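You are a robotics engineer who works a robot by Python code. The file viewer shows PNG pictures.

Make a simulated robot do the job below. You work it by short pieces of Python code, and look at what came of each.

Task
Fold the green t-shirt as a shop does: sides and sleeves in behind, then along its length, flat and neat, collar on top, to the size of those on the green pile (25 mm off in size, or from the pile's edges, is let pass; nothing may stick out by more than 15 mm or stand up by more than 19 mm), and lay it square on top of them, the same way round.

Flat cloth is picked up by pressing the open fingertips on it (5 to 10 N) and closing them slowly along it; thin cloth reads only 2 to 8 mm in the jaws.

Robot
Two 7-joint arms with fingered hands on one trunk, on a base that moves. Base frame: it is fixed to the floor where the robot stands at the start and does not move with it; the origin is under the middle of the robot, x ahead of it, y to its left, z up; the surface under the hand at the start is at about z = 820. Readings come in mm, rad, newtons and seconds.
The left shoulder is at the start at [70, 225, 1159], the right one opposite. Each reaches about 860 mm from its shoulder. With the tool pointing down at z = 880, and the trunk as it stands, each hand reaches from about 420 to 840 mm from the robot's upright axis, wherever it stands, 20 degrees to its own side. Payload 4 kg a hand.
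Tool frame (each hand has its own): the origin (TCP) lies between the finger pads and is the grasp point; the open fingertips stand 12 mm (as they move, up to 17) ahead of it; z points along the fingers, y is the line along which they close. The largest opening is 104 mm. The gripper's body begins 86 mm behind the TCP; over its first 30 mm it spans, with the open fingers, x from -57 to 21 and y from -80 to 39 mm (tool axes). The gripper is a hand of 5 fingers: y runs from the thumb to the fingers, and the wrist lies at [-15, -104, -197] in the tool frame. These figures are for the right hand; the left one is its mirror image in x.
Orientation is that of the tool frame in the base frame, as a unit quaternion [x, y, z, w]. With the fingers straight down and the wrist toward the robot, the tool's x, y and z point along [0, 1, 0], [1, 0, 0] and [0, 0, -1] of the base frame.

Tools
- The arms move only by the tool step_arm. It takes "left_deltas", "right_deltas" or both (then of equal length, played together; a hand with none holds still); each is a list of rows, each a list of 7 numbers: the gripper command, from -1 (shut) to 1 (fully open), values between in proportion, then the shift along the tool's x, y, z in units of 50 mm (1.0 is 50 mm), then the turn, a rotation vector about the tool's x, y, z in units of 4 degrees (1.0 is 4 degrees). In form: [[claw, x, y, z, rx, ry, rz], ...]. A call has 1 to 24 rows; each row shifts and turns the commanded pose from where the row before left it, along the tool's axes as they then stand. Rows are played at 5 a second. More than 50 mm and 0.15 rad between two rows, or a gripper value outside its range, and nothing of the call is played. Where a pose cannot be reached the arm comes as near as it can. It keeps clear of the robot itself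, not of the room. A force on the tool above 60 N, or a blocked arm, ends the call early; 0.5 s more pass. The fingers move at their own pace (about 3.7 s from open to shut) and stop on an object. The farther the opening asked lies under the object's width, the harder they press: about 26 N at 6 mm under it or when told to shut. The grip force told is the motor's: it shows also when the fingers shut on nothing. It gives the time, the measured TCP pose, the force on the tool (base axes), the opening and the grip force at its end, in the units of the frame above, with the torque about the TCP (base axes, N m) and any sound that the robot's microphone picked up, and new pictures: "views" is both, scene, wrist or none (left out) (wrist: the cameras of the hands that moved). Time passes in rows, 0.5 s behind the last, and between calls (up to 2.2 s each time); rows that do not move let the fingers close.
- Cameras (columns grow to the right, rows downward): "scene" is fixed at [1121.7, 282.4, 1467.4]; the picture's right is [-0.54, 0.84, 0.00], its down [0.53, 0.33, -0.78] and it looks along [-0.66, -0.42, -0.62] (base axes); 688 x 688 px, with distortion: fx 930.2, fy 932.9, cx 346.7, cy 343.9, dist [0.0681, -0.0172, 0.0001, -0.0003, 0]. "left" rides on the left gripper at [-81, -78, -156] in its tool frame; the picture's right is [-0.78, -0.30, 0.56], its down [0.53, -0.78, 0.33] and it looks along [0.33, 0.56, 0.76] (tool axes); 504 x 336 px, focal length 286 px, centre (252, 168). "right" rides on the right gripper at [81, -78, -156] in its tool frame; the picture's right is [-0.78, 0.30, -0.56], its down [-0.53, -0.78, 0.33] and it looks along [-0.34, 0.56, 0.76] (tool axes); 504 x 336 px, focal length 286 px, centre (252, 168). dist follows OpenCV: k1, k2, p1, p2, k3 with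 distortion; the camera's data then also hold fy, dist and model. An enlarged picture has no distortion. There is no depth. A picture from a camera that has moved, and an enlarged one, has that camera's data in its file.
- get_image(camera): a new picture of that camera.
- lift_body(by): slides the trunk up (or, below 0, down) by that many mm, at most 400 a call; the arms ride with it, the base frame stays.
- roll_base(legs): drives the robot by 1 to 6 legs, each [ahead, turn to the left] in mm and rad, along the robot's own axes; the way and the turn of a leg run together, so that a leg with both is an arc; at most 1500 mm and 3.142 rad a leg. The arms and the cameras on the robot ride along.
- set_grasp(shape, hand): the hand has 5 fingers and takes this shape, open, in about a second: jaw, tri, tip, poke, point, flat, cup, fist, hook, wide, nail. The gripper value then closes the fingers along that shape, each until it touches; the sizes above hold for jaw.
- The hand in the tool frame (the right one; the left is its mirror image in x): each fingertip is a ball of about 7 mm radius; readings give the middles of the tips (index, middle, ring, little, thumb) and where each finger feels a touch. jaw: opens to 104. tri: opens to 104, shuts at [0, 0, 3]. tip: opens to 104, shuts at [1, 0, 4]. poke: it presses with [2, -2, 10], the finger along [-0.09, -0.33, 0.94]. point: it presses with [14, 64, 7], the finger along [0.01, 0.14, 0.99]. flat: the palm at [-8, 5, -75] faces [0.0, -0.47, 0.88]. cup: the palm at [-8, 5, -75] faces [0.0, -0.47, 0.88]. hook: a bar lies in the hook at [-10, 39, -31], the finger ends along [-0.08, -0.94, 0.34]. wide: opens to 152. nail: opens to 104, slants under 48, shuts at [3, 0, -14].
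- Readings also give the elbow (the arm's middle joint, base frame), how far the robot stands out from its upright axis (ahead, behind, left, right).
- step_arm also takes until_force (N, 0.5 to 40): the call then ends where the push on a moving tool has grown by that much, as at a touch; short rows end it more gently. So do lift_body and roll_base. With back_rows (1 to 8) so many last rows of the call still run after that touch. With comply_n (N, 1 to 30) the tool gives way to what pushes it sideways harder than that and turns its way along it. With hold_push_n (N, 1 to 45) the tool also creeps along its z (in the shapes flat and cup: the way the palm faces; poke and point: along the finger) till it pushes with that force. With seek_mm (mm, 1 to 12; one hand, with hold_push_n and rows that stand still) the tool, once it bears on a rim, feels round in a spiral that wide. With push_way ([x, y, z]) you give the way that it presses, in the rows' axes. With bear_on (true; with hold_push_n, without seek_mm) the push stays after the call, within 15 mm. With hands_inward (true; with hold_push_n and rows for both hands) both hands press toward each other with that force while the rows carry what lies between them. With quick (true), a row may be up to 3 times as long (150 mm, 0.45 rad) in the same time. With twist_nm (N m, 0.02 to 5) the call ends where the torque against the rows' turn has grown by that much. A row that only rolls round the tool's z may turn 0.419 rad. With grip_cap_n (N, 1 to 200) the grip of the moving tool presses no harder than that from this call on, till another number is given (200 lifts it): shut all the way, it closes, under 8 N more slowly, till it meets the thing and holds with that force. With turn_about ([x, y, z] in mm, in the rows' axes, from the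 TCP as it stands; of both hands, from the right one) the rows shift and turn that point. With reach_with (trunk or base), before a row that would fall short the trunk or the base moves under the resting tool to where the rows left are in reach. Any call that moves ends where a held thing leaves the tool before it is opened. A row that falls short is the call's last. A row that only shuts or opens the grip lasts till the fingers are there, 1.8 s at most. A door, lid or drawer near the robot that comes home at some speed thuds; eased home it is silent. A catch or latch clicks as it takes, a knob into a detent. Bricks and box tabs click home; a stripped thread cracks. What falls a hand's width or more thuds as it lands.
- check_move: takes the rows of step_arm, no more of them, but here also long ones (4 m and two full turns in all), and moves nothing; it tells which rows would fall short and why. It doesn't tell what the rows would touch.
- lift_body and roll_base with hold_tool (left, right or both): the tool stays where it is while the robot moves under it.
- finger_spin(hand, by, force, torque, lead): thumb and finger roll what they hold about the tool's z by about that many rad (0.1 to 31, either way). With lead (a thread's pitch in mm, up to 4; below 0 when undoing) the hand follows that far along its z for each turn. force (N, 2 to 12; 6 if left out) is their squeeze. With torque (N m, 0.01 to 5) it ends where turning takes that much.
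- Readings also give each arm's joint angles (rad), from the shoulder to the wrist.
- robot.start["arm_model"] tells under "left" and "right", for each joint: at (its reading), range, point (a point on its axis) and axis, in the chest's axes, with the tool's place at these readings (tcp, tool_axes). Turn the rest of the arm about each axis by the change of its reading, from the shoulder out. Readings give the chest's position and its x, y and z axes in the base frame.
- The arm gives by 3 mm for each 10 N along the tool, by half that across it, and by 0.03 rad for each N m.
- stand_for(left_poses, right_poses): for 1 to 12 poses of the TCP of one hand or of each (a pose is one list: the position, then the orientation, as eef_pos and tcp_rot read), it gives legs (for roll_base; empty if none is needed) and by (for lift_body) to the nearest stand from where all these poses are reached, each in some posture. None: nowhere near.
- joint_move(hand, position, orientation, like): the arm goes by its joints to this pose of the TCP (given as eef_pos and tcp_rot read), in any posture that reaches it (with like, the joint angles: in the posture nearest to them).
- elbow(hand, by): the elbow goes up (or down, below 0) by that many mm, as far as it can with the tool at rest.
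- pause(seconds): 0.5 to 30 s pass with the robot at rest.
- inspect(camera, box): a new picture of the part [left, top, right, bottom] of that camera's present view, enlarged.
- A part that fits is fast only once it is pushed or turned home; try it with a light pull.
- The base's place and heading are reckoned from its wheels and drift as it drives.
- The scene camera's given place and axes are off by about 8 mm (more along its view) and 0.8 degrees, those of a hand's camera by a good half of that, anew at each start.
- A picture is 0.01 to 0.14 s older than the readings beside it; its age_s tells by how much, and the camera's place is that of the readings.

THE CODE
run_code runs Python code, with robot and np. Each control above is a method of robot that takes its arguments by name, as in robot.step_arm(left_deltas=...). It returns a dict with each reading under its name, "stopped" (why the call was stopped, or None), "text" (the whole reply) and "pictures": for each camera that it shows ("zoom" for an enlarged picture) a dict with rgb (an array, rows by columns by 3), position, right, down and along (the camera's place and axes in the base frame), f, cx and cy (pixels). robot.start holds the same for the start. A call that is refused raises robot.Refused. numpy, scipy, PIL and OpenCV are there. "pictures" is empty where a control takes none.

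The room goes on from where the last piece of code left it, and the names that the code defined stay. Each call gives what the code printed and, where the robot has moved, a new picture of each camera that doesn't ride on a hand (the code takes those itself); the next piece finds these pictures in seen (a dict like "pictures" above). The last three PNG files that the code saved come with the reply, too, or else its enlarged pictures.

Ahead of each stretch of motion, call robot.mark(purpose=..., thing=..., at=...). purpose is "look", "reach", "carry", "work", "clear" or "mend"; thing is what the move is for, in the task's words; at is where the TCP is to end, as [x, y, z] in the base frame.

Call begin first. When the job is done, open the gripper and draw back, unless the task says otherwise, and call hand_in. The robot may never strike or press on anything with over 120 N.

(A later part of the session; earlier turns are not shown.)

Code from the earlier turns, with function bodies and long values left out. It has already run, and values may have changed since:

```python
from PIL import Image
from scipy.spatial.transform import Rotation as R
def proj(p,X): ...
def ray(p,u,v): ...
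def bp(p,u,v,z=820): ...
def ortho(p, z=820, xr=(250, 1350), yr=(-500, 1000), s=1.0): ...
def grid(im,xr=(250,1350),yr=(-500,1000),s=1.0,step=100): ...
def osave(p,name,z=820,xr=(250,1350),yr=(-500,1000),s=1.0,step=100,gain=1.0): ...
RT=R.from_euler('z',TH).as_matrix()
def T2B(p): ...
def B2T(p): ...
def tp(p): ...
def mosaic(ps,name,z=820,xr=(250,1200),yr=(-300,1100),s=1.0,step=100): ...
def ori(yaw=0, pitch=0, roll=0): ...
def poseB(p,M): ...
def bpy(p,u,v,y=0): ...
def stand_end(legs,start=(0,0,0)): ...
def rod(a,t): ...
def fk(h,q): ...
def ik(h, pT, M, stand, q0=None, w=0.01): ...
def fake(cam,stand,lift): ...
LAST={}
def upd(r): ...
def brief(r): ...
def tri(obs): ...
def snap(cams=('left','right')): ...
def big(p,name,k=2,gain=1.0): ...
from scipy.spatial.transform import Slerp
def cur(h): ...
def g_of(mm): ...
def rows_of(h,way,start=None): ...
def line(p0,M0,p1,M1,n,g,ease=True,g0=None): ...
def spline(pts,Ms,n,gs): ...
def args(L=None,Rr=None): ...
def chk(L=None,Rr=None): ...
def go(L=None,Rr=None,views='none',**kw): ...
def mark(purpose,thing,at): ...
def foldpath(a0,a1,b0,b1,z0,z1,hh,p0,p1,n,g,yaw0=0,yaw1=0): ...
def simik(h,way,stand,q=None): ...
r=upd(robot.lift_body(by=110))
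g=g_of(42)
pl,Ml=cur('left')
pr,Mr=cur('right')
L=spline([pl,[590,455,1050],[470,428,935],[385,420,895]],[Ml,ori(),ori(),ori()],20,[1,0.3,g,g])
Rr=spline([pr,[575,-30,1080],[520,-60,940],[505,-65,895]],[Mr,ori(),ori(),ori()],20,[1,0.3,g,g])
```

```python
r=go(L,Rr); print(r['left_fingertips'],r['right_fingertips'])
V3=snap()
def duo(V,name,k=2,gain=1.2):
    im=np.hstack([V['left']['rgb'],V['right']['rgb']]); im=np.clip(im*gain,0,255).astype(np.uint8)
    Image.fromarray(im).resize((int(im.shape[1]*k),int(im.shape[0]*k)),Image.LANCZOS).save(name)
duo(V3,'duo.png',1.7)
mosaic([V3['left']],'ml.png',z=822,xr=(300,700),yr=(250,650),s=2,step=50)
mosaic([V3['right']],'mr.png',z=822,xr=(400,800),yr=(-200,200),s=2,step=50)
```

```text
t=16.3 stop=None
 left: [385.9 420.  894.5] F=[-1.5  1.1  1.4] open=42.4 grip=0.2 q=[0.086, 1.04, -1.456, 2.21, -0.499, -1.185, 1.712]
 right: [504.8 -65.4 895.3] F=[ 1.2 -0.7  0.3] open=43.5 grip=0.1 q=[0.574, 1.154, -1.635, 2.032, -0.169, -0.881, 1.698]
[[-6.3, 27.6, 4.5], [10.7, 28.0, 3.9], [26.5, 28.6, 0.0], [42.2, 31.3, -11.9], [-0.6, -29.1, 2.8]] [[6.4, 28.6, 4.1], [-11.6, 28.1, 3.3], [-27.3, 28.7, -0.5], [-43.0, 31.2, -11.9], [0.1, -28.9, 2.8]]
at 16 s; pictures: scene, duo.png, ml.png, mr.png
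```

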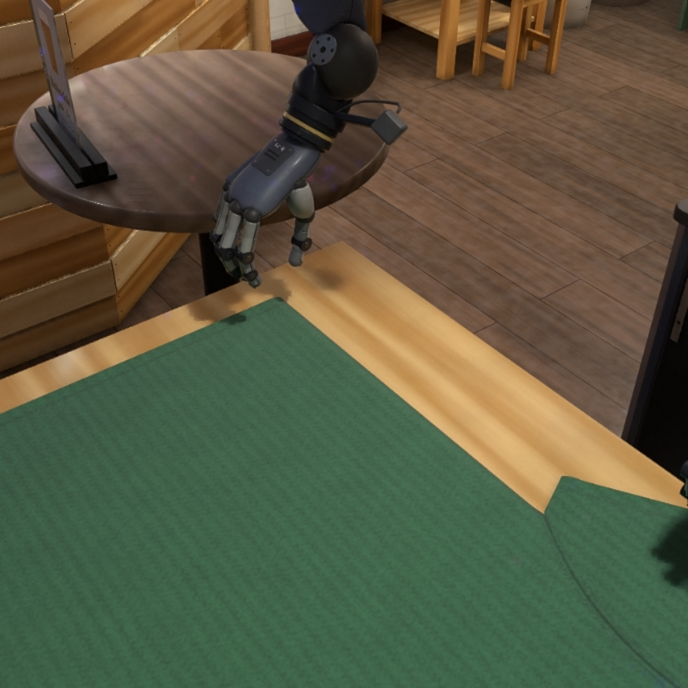

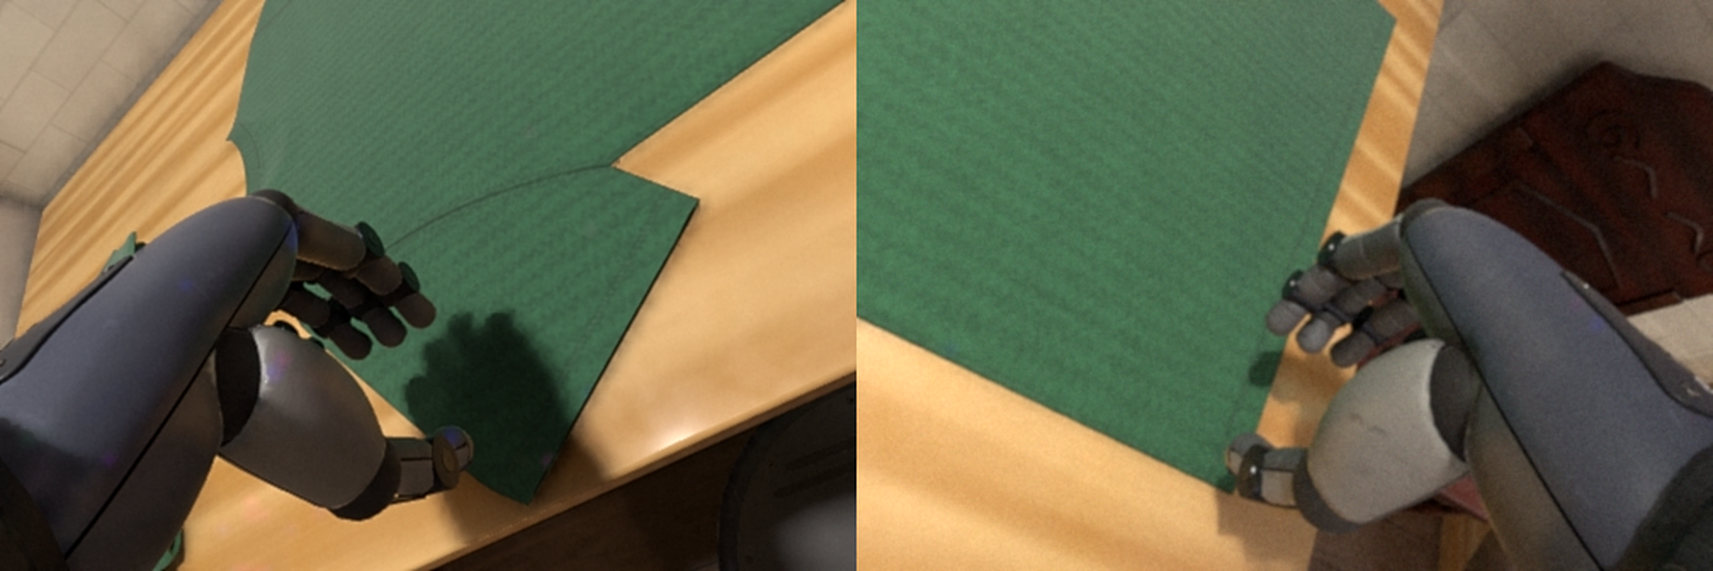

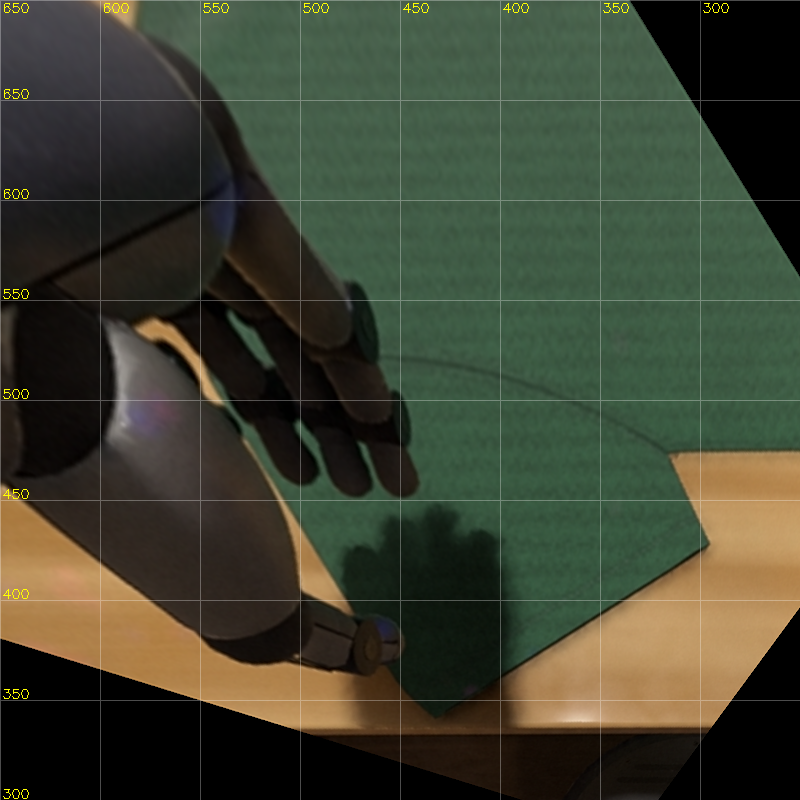

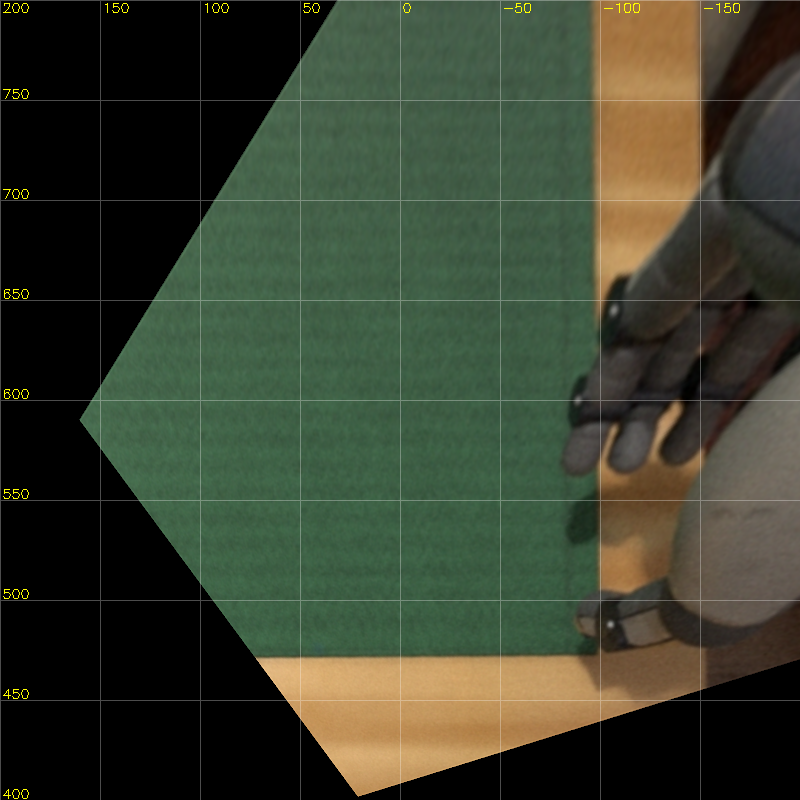

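```python
pl,Ml=cur('left'); pr,Mr=cur('right')
r=go(line(pl,Ml,[389,423,841],ori(),5,g),line(pr,Mr,[510,-64,841],ori(),5,g))
still=lambda g,n:[[g,0,0,0,0,0,0]]*n
r=upd(robot.step_arm(left_deltas=still(g,8),right_deltas=still(g,8),hold_push_n=7,views='none')); brief(r); print(r['text'])
```

```text
t=17.8 stop=None
 left: [389.  423.2 841.3] F=[-0.6  1.2  1.4] open=42.4 grip=0.1 q=[0.066, 0.958, -1.449, 2.011, -0.553, -1.087, 1.775]
 right: [509.5 -64.6 840.7] F=[3.  0.8 2.6] open=43.5 grip=0.1 q=[0.532, 1.037, -1.658, 1.834, -0.258, -0.822, 1.792]
t=19.9 stop=None
 left: [389.1 423.1 833.7] F=[0.5 0.8 3.3] open=42.5 grip=0.0 q=[0.063, 0.942, -1.447, 1.981, -0.562, -1.075, 1.784]
 right: [509.9 -64.  833. ] F=[2.3 0.5 4.9] open=43.5 grip=0.0 q=[0.517, 1.019, -1.651, 1.805, -0.278, -0.812, 1.806]
time_s: 19.9
left_eef_pos: [510.3, 264.5, 833.7]
left_tcp_rot: [0.819, 0.574, 0.003, 0.002]
left_wrist_force: [0.8, 0.6, 3.3]
left_mean force: [0.22, 0.72, 1.73]
left_wrist_torque: [-0.16, 0.02, 0.08]
left_opening: 42.5
left_gripper_force: 0.0
left_shape: jaw
left_fingertips: [[-6.3, 27.6, 4.5], [10.7, 28.0, 3.9], [26.5, 28.6, 0.0], [42.2, 31.3, -11.9], [-0.6, -29.1, 2.8]]
left_joint angles: [0.063, 0.942, -1.447, 1.981, -0.562, -1.075, 1.784]
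left_elbow: [461.0, 570.0, 1200.0]
right_eef_pos: [457.3, -234.5, 833.0]
right_tcp_rot: [0.82, 0.573, 0.001, 0.001]
right_wrist_force: [2.3, -0.3, 4.9]
right_mean force: [2.41, -0.18, 2.03]
right_wrist_torque: [-0.07, 0.28, 0.07]
right_opening: 43.5
right_gripper_force: 0.0
right_shape: jaw
right_fingertips: [[6.4, 28.6, 4.1], [-10.6, 27.8, 3.9], [-27.3, 28.7, -0.5], [-43.0, 31.2, -11.9], [0.1, -28.9, 2.8]]
right_joint angles: [0.517, 1.019, -1.651, 1.805, -0.278, -0.812, 1.806]
right_elbow: [195.0, -372.0, 1244.0]
left joints allow a turn about the tool's z of: [5.411, -2.443]
right joints allow a turn about the tool's z of: [2.618, -5.585]
trunk travel left (down, up): [-905.0, 35.0]
robot x, y, heading: [214.1, 147.6, -0.355]
stands out: [420.0, 270.0, 550.0, 560.0]
chest position: [213.6, 149.5, 1409.9]
chest axes: [[0.9383, -0.3459, 0.0004], [0.3459, 0.9383, -0.0001], [-0.0003, 0.0003, 1.0]]
at 20 s; pictures: scene
```

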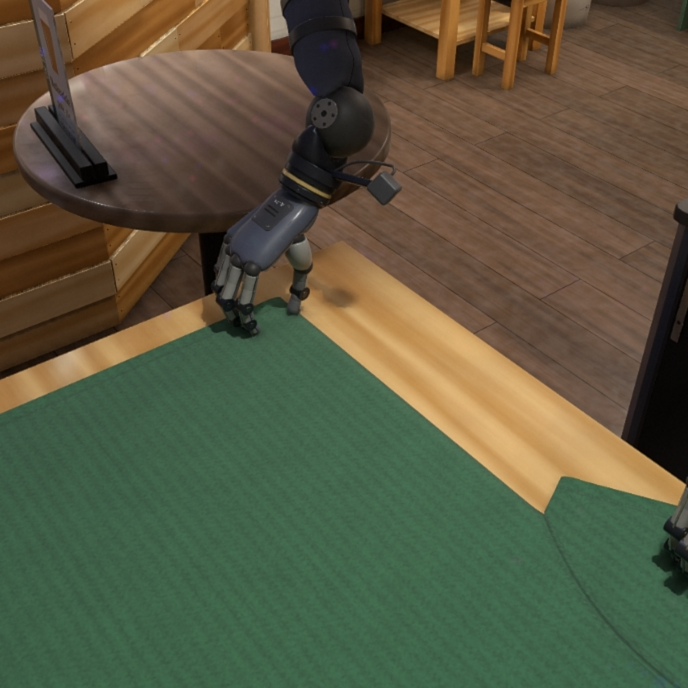

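```python
mark('work','pinch up the near side of the green t-shirt',[410,423,832])
def pinch_rows(o0,n,shift,pre=6,post=3,tilt=1.3):
    rows=[]
    for i in range(pre): rows.append([g_of(o0),0,0,0,(-tilt/4/2 if i<2 else 0),0,0])
    for i in range(1,n+1): rows.append([g_of(o0*(1-i/n)),0,shift/n/50,0,0,0,0])
    rows+= [[-1,0,0,0,0,0,0]]*post
    return rows
print(rows_of('left',[(cur('left')[0],ori(0,4),0)]))
rw=pinch_rows(42,12,20)
r=upd(robot.step_arm(left_deltas=rw,right_deltas=rw,hold_push_n=7,views='none')); brief(r); print([ (k,v) for k,v in r.items() if 'finger' in k or 'touch' in k])
V4=snap(); duo(V4,'duo.png',1.7)
def zoom(cam,box,name,k=1,gain=1.0):
    p=robot.inspect(camera=cam,box=box)['pictures']['zoom']; big(p,name,k,gain); return p
zoom('scene',[190,230,340,380],'z1.png');
```

```text
[[0.0, 0.0, 0.0, 0.0, -0.9037819614403095, -0.03795020462640747, 0.01112095725861355]]
t=24.6 stop=None
 left: [408.  421.8 832.5] F=[-3.3  1.1  7. ] open=4.8 grip=25.9 q=[0.086, 0.929, -1.424, 1.957, -0.543, -1.049, 1.768]
 right: [529.6 -63.1 831.9] F=[-0.6  1.9  7.8] open=7.7 grip=25.9 q=[0.527, 0.995, -1.628, 1.761, -0.276, -0.787, 1.798]
[('left_fingertips', [[-5.7, 10.1, 3.4], [11.0, 7.1, 2.2], [27.4, 6.4, 0.2], [43.9, 7.4, -11.6], [-0.7, -3.6, 1.1]]), ('right_fingertips', [[4.2, 11.2, 2.6], [-11.3, 10.0, 3.7], [-27.3, 7.2, -0.1], [-42.6, 9.1, -11.4], [0.9, -3.8, 1.4]])]
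at 25 s; pictures: scene, duo.png, z1.png
```

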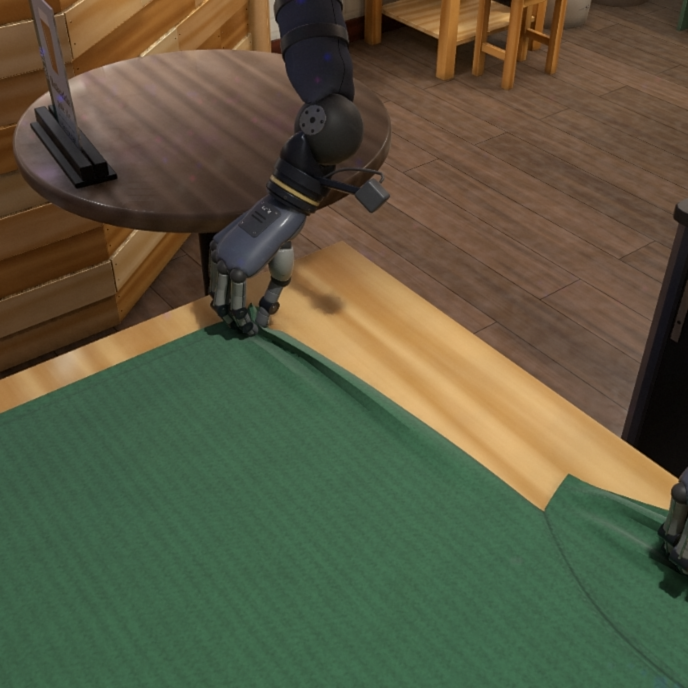

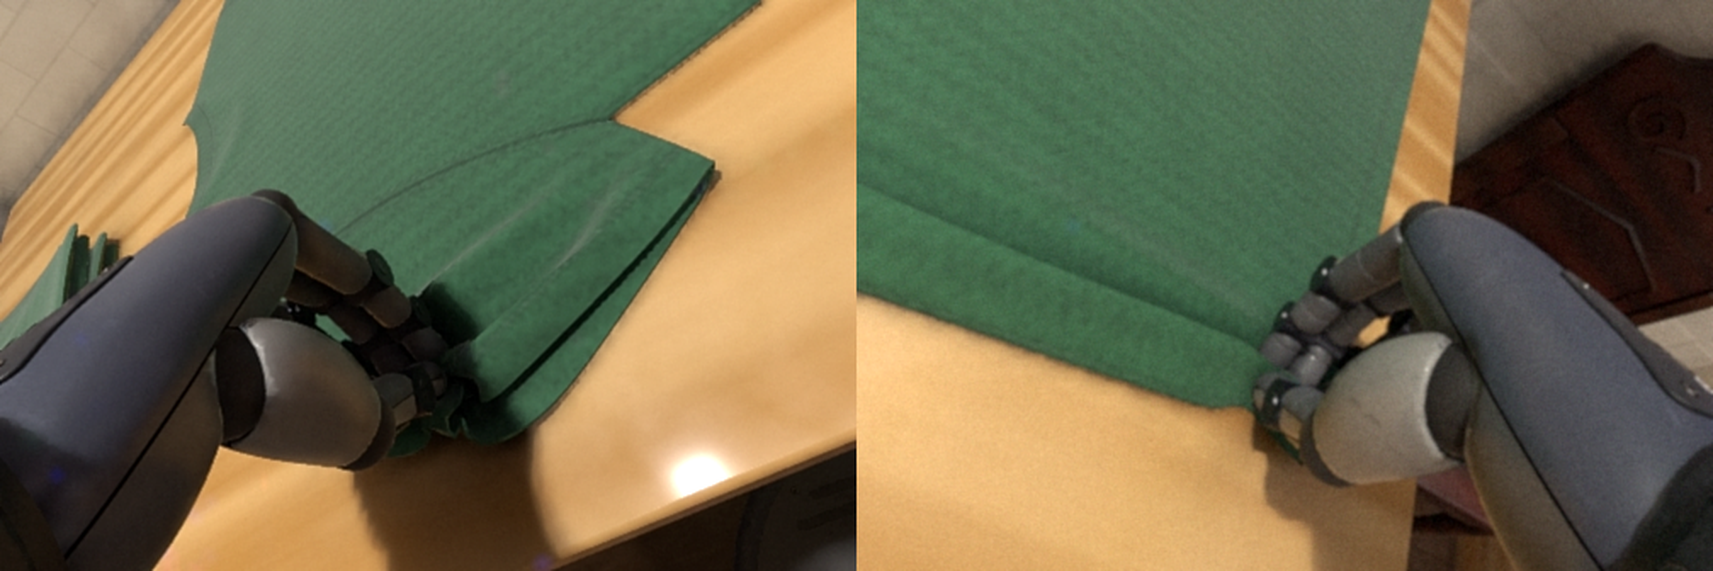

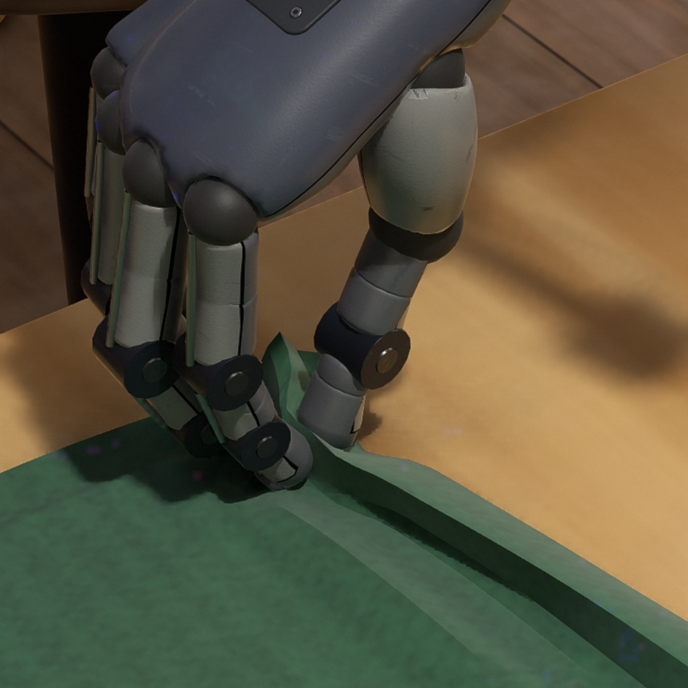

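```python
mark('work','fold the near side and sleeve of the green t-shirt in',[757,422,848])
pl,Ml=cur('left'); pr,Mr=cur('right')
L=spline([pl,[425,422,872],[490,422,938],[575,422,978]],[Ml,ori(0,0),ori(0,-7),ori(0,-17)],14,-1)
Rr=spline([pr,[534,-64,850],[552,-65,875],[578,-66,892]],[Mr,ori(0,-3),ori(0,-12),ori(0,-24)],14,-1)
r=go(L,Rr)
V=snap(); duo(V,'duo.png',1.7)
```

```text
t=27.9 stop=None
 left: [577.  423.3 974.3] F=[-2.2  2.7  0.8] open=3.5 grip=25.7 q=[0.688, 0.927, -1.223, 1.997, 0.642, -1.264, 1.1]
 right: [579.3 -67.  888.4] F=[-1.1  1.6 -0.4] open=5.9 grip=25.9 q=[0.997, 0.939, -1.763, 1.665, 0.864, -0.857, 1.051]
at 28 s; pictures: scene, duo.png
```

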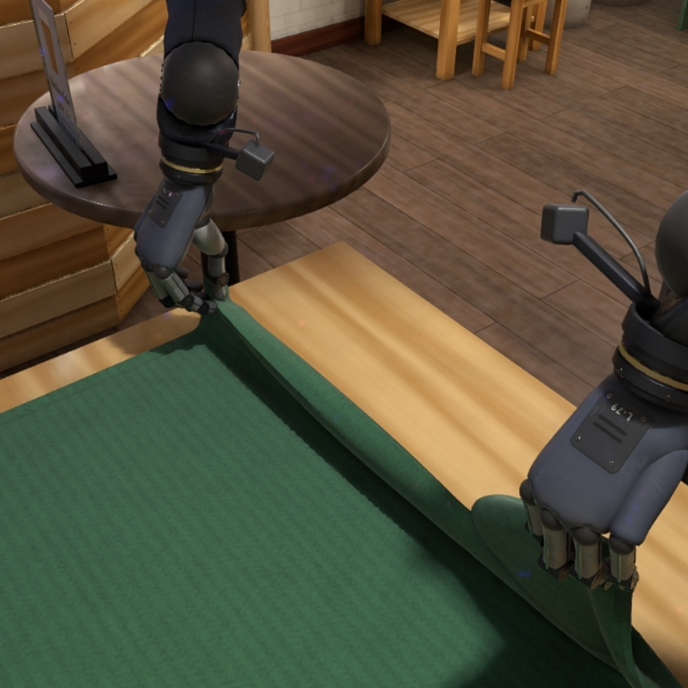

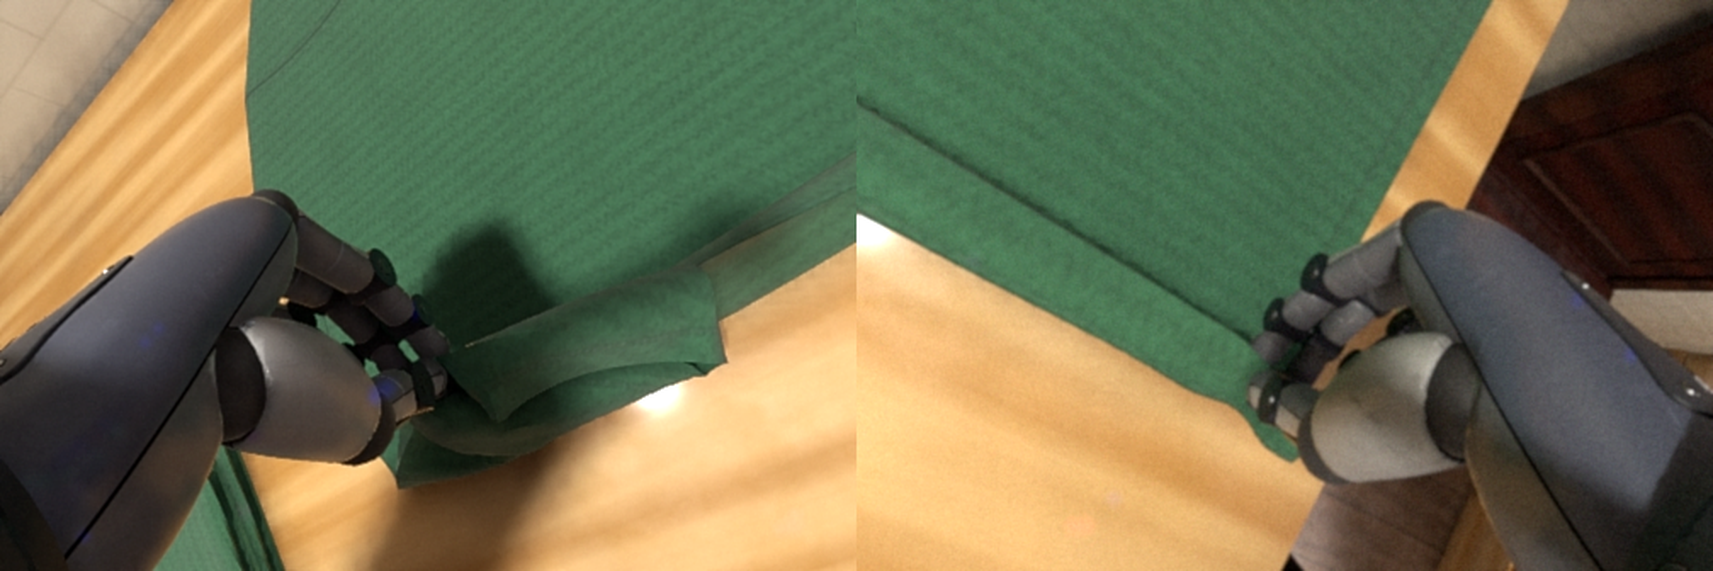

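```python
zoom('scene',[440,440,688,688],'z1.png',1.3,1.6);zoom('scene',[160,250,400,490],'z2.png',1.3,1.6);zoom('left',[200,130,450,300],'z3.png',2,1.6);
```

```text
at 28 s; pictures: z1.png, z2.png, z3.png
```

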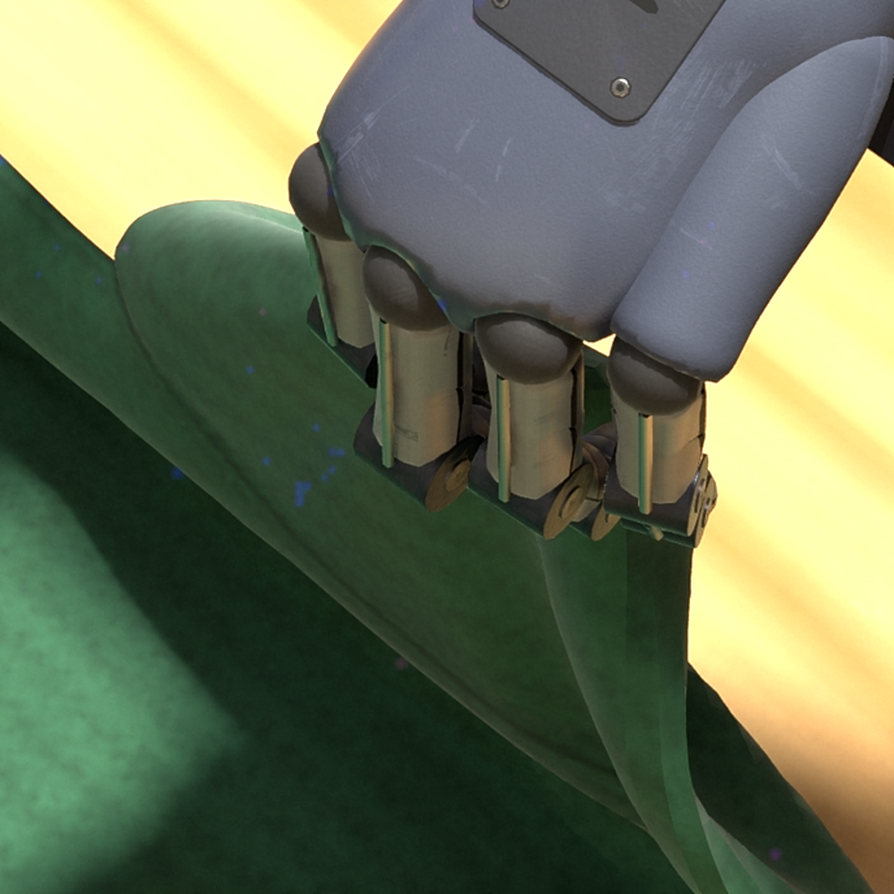

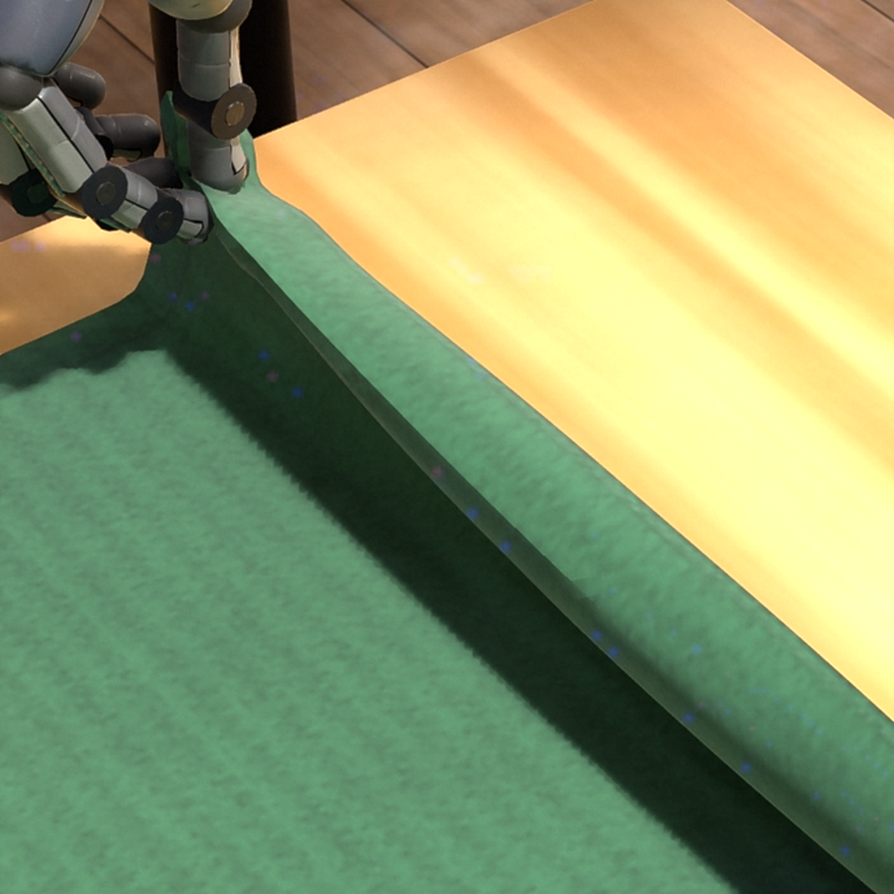

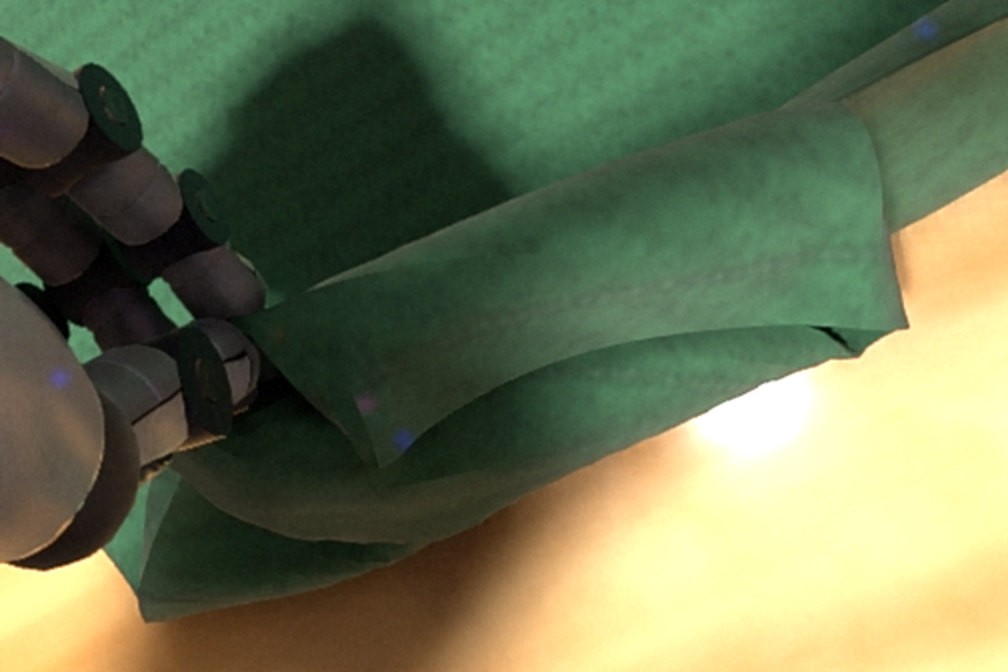

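```python
r=upd(robot.lift_body(by=-90,hold_tool='both')); brief(r)
pl,Ml=cur('left'); pr,Mr=cur('right')
L=spline([pl,[660,422,955],[730,422,895],[757,422,856]],[Ml,ori(0,-26),ori(0,-35),ori(0,-40)],12,-1)
Rr=spline([pr,[606,-66,884],[628,-66,866],[637,-66,854]],[Mr,ori(0,-33),ori(0,-41),ori(0,-45)],12,-1)
chk(L,Rr)
```

```text
t=30.5 stop=None
 left: [576.5 424.2 975.1] F=[-0.9  2.9  0.9] open=3.5 grip=26.1 q=[0.817, 0.988, -1.134, 2.159, 0.817, -1.447, 1.094]
 right: [579.2 -67.1 889. ] F=[ 0.8 -0.9 -0.3] open=5.9 grip=26.2 q=[1.145, 1.065, -1.723, 1.885, 0.97, -1.026, 1.019]
every row is in reach
left fingertips at the last pose, as now bent (base frame): [[859.0, 130.0, 846.0], [863.0, 146.0, 849.0], [868.0, 161.0, 853.0], [882.0, 172.0, 861.0], [854.0, 136.0, 856.0]]
right fingertips at the last pose, as now bent (base frame): [[583.0, -274.0, 843.0], [577.0, -291.0, 844.0], [570.0, -307.0, 849.0], [574.0, -325.0, 856.0], [573.0, -276.0, 855.0]]
at 31 s; pictures: scene
```

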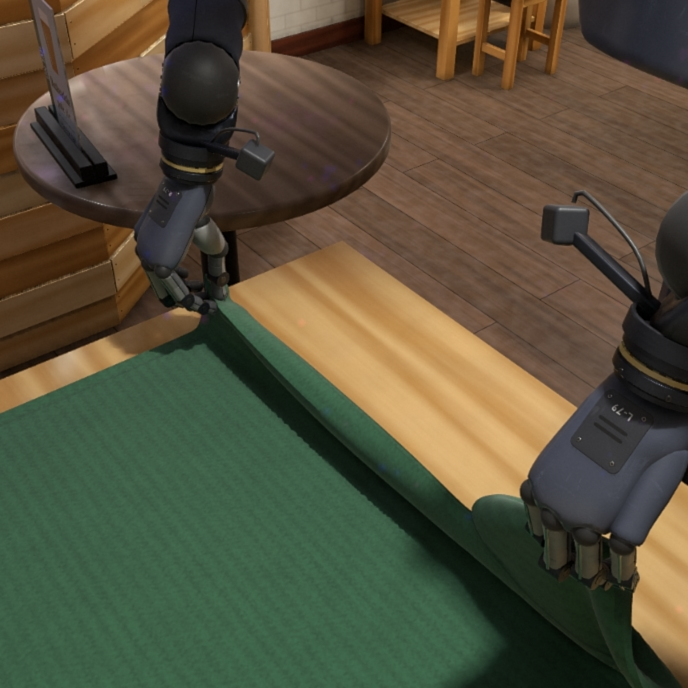

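```python
r=go(L,Rr)
V=snap(); duo(V,'duo.png',1.7)
sc=robot.get_image(camera='scene')['pictures']['scene']
mosaic([sc],'ms.png',z=826,xr=(400,900),yr=(-200,500),s=1.6,step=50)
```

```text
t=34.0 stop=None
 left: [757.7 421.6 855.8] F=[-0.4  0.1 -0.7] open=3.4 grip=25.7 q=[1.079, 0.201, -1.14, 0.454, 1.082, -1.323, 0.223]
 right: [636.7 -65.7 853.3] F=[ 1.9 -0.8 -1.7] open=5.9 grip=26.8 q=[1.141, 0.7, -1.67, 1.203, 1.463, -1.229, 0.525]
at 36 s; pictures: scene, duo.png, ms.png
```

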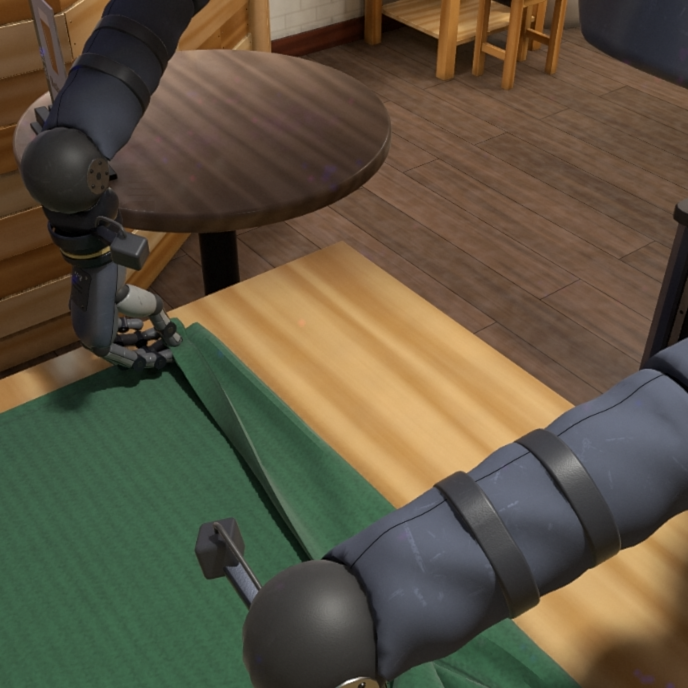

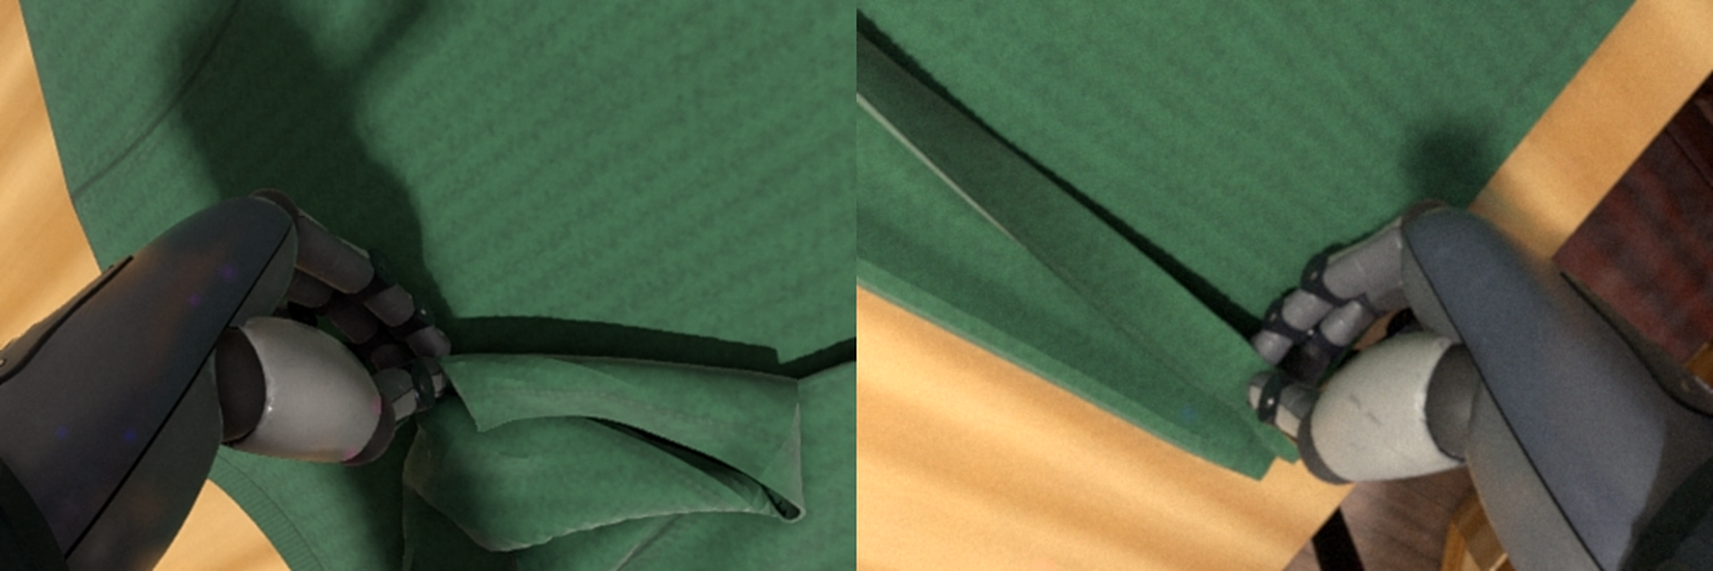

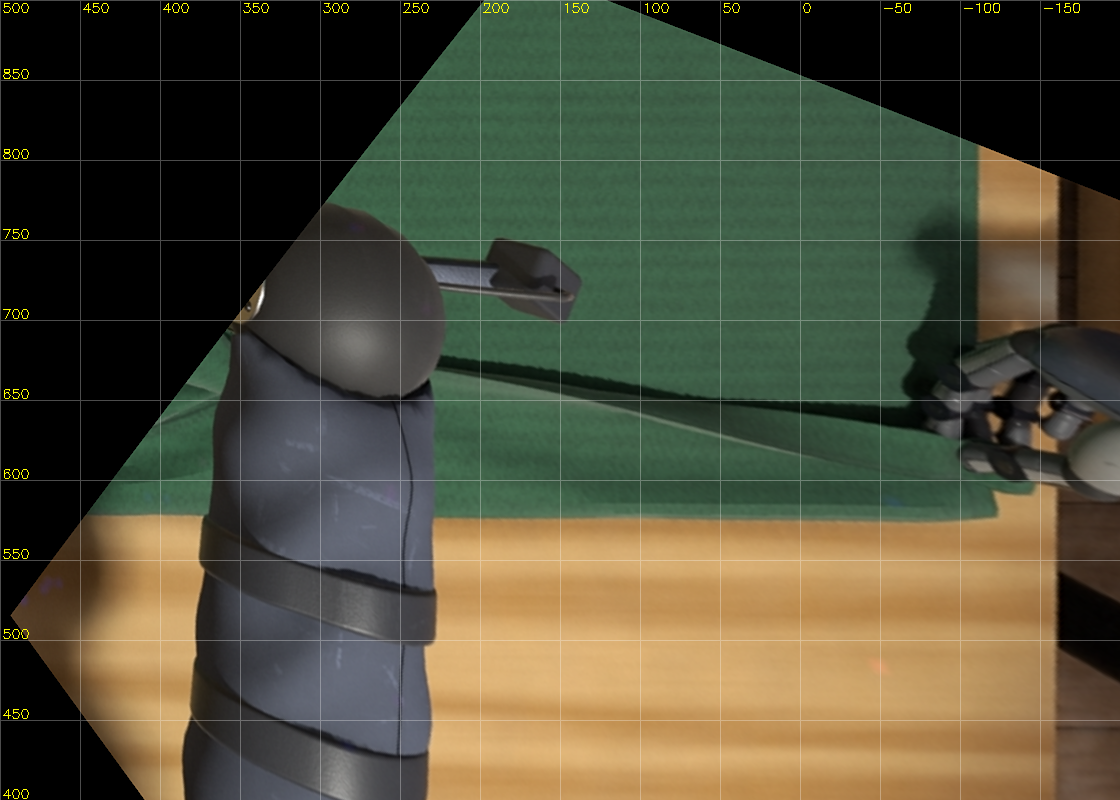

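```python
mark('clear','near side of the green t-shirt',[770,422,860])
pl,Ml=cur('left'); pr,Mr=cur('right')
g=g_of(34)
L=line(pl,Ml,pl+[14,0,0],ori(0,-30),7,g,g0=g_of(8))
Rr=line(pr,Mr,pr+[16,0,-2],ori(0,-30),7,g,g0=g_of(8))
r=go(L,Rr)
V=snap(); duo(V,'duo.png',1.7)
zoom('scene',[90,260,330,500],'z2.png',1.3,1.5);
```

```text
t=37.9 stop=None
 left: [771.4 421.8 855.6] F=[2.9 0.4 0.3] open=34.4 grip=0.0 q=[1.011, 0.344, -1.145, 0.771, 1.004, -1.227, 0.389]
 right: [651.9 -66.  851.3] F=[-0.1 -0.4 -1.7] open=32.1 grip=0.0 q=[1.15, 0.815, -1.705, 1.428, 1.234, -1.012, 0.731]
at 38 s; pictures: scene, duo.png, z2.png
```

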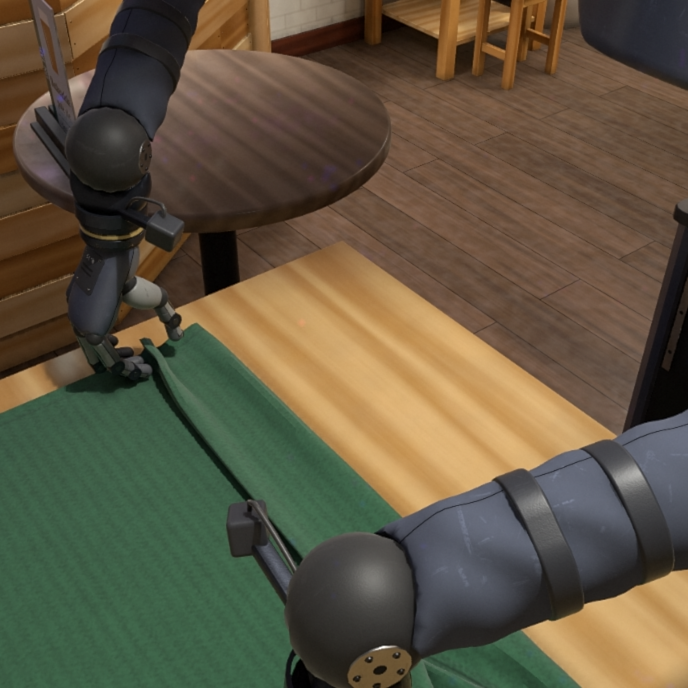

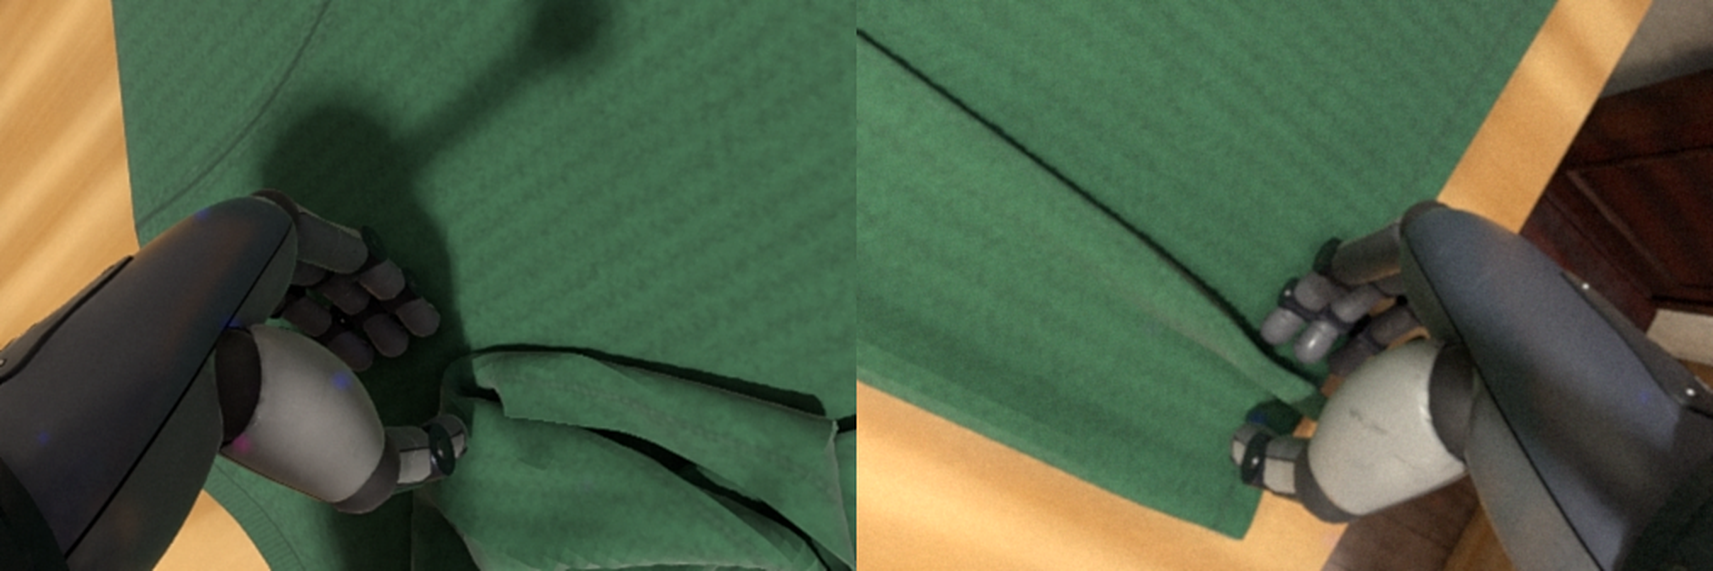

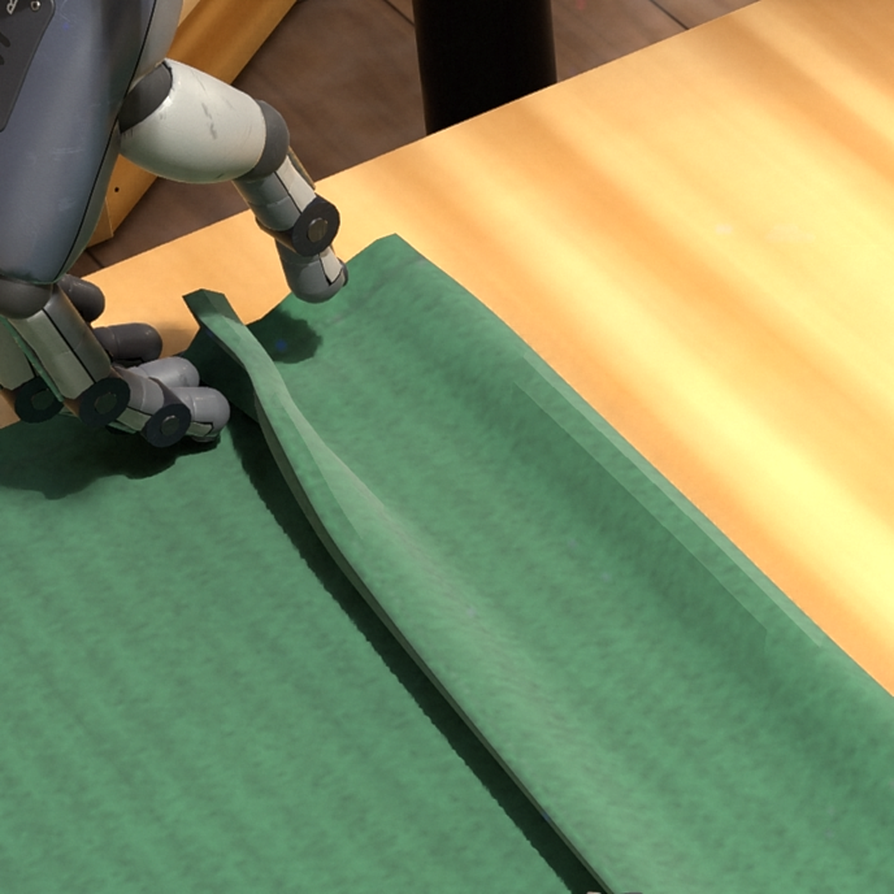

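```python
mosaic([V['left']],'ml.png',z=832,xr=(600,850),yr=(250,550),s=3.5,step=50)
zoom('left',[230,180,504,336],'z3.png',2.4,1.5);
zoom('scene',[400,570,620,688],'z2.png',1.3,1.5);
```

```text
at 38 s; pictures: ml.png, z3.png, z2.png
```

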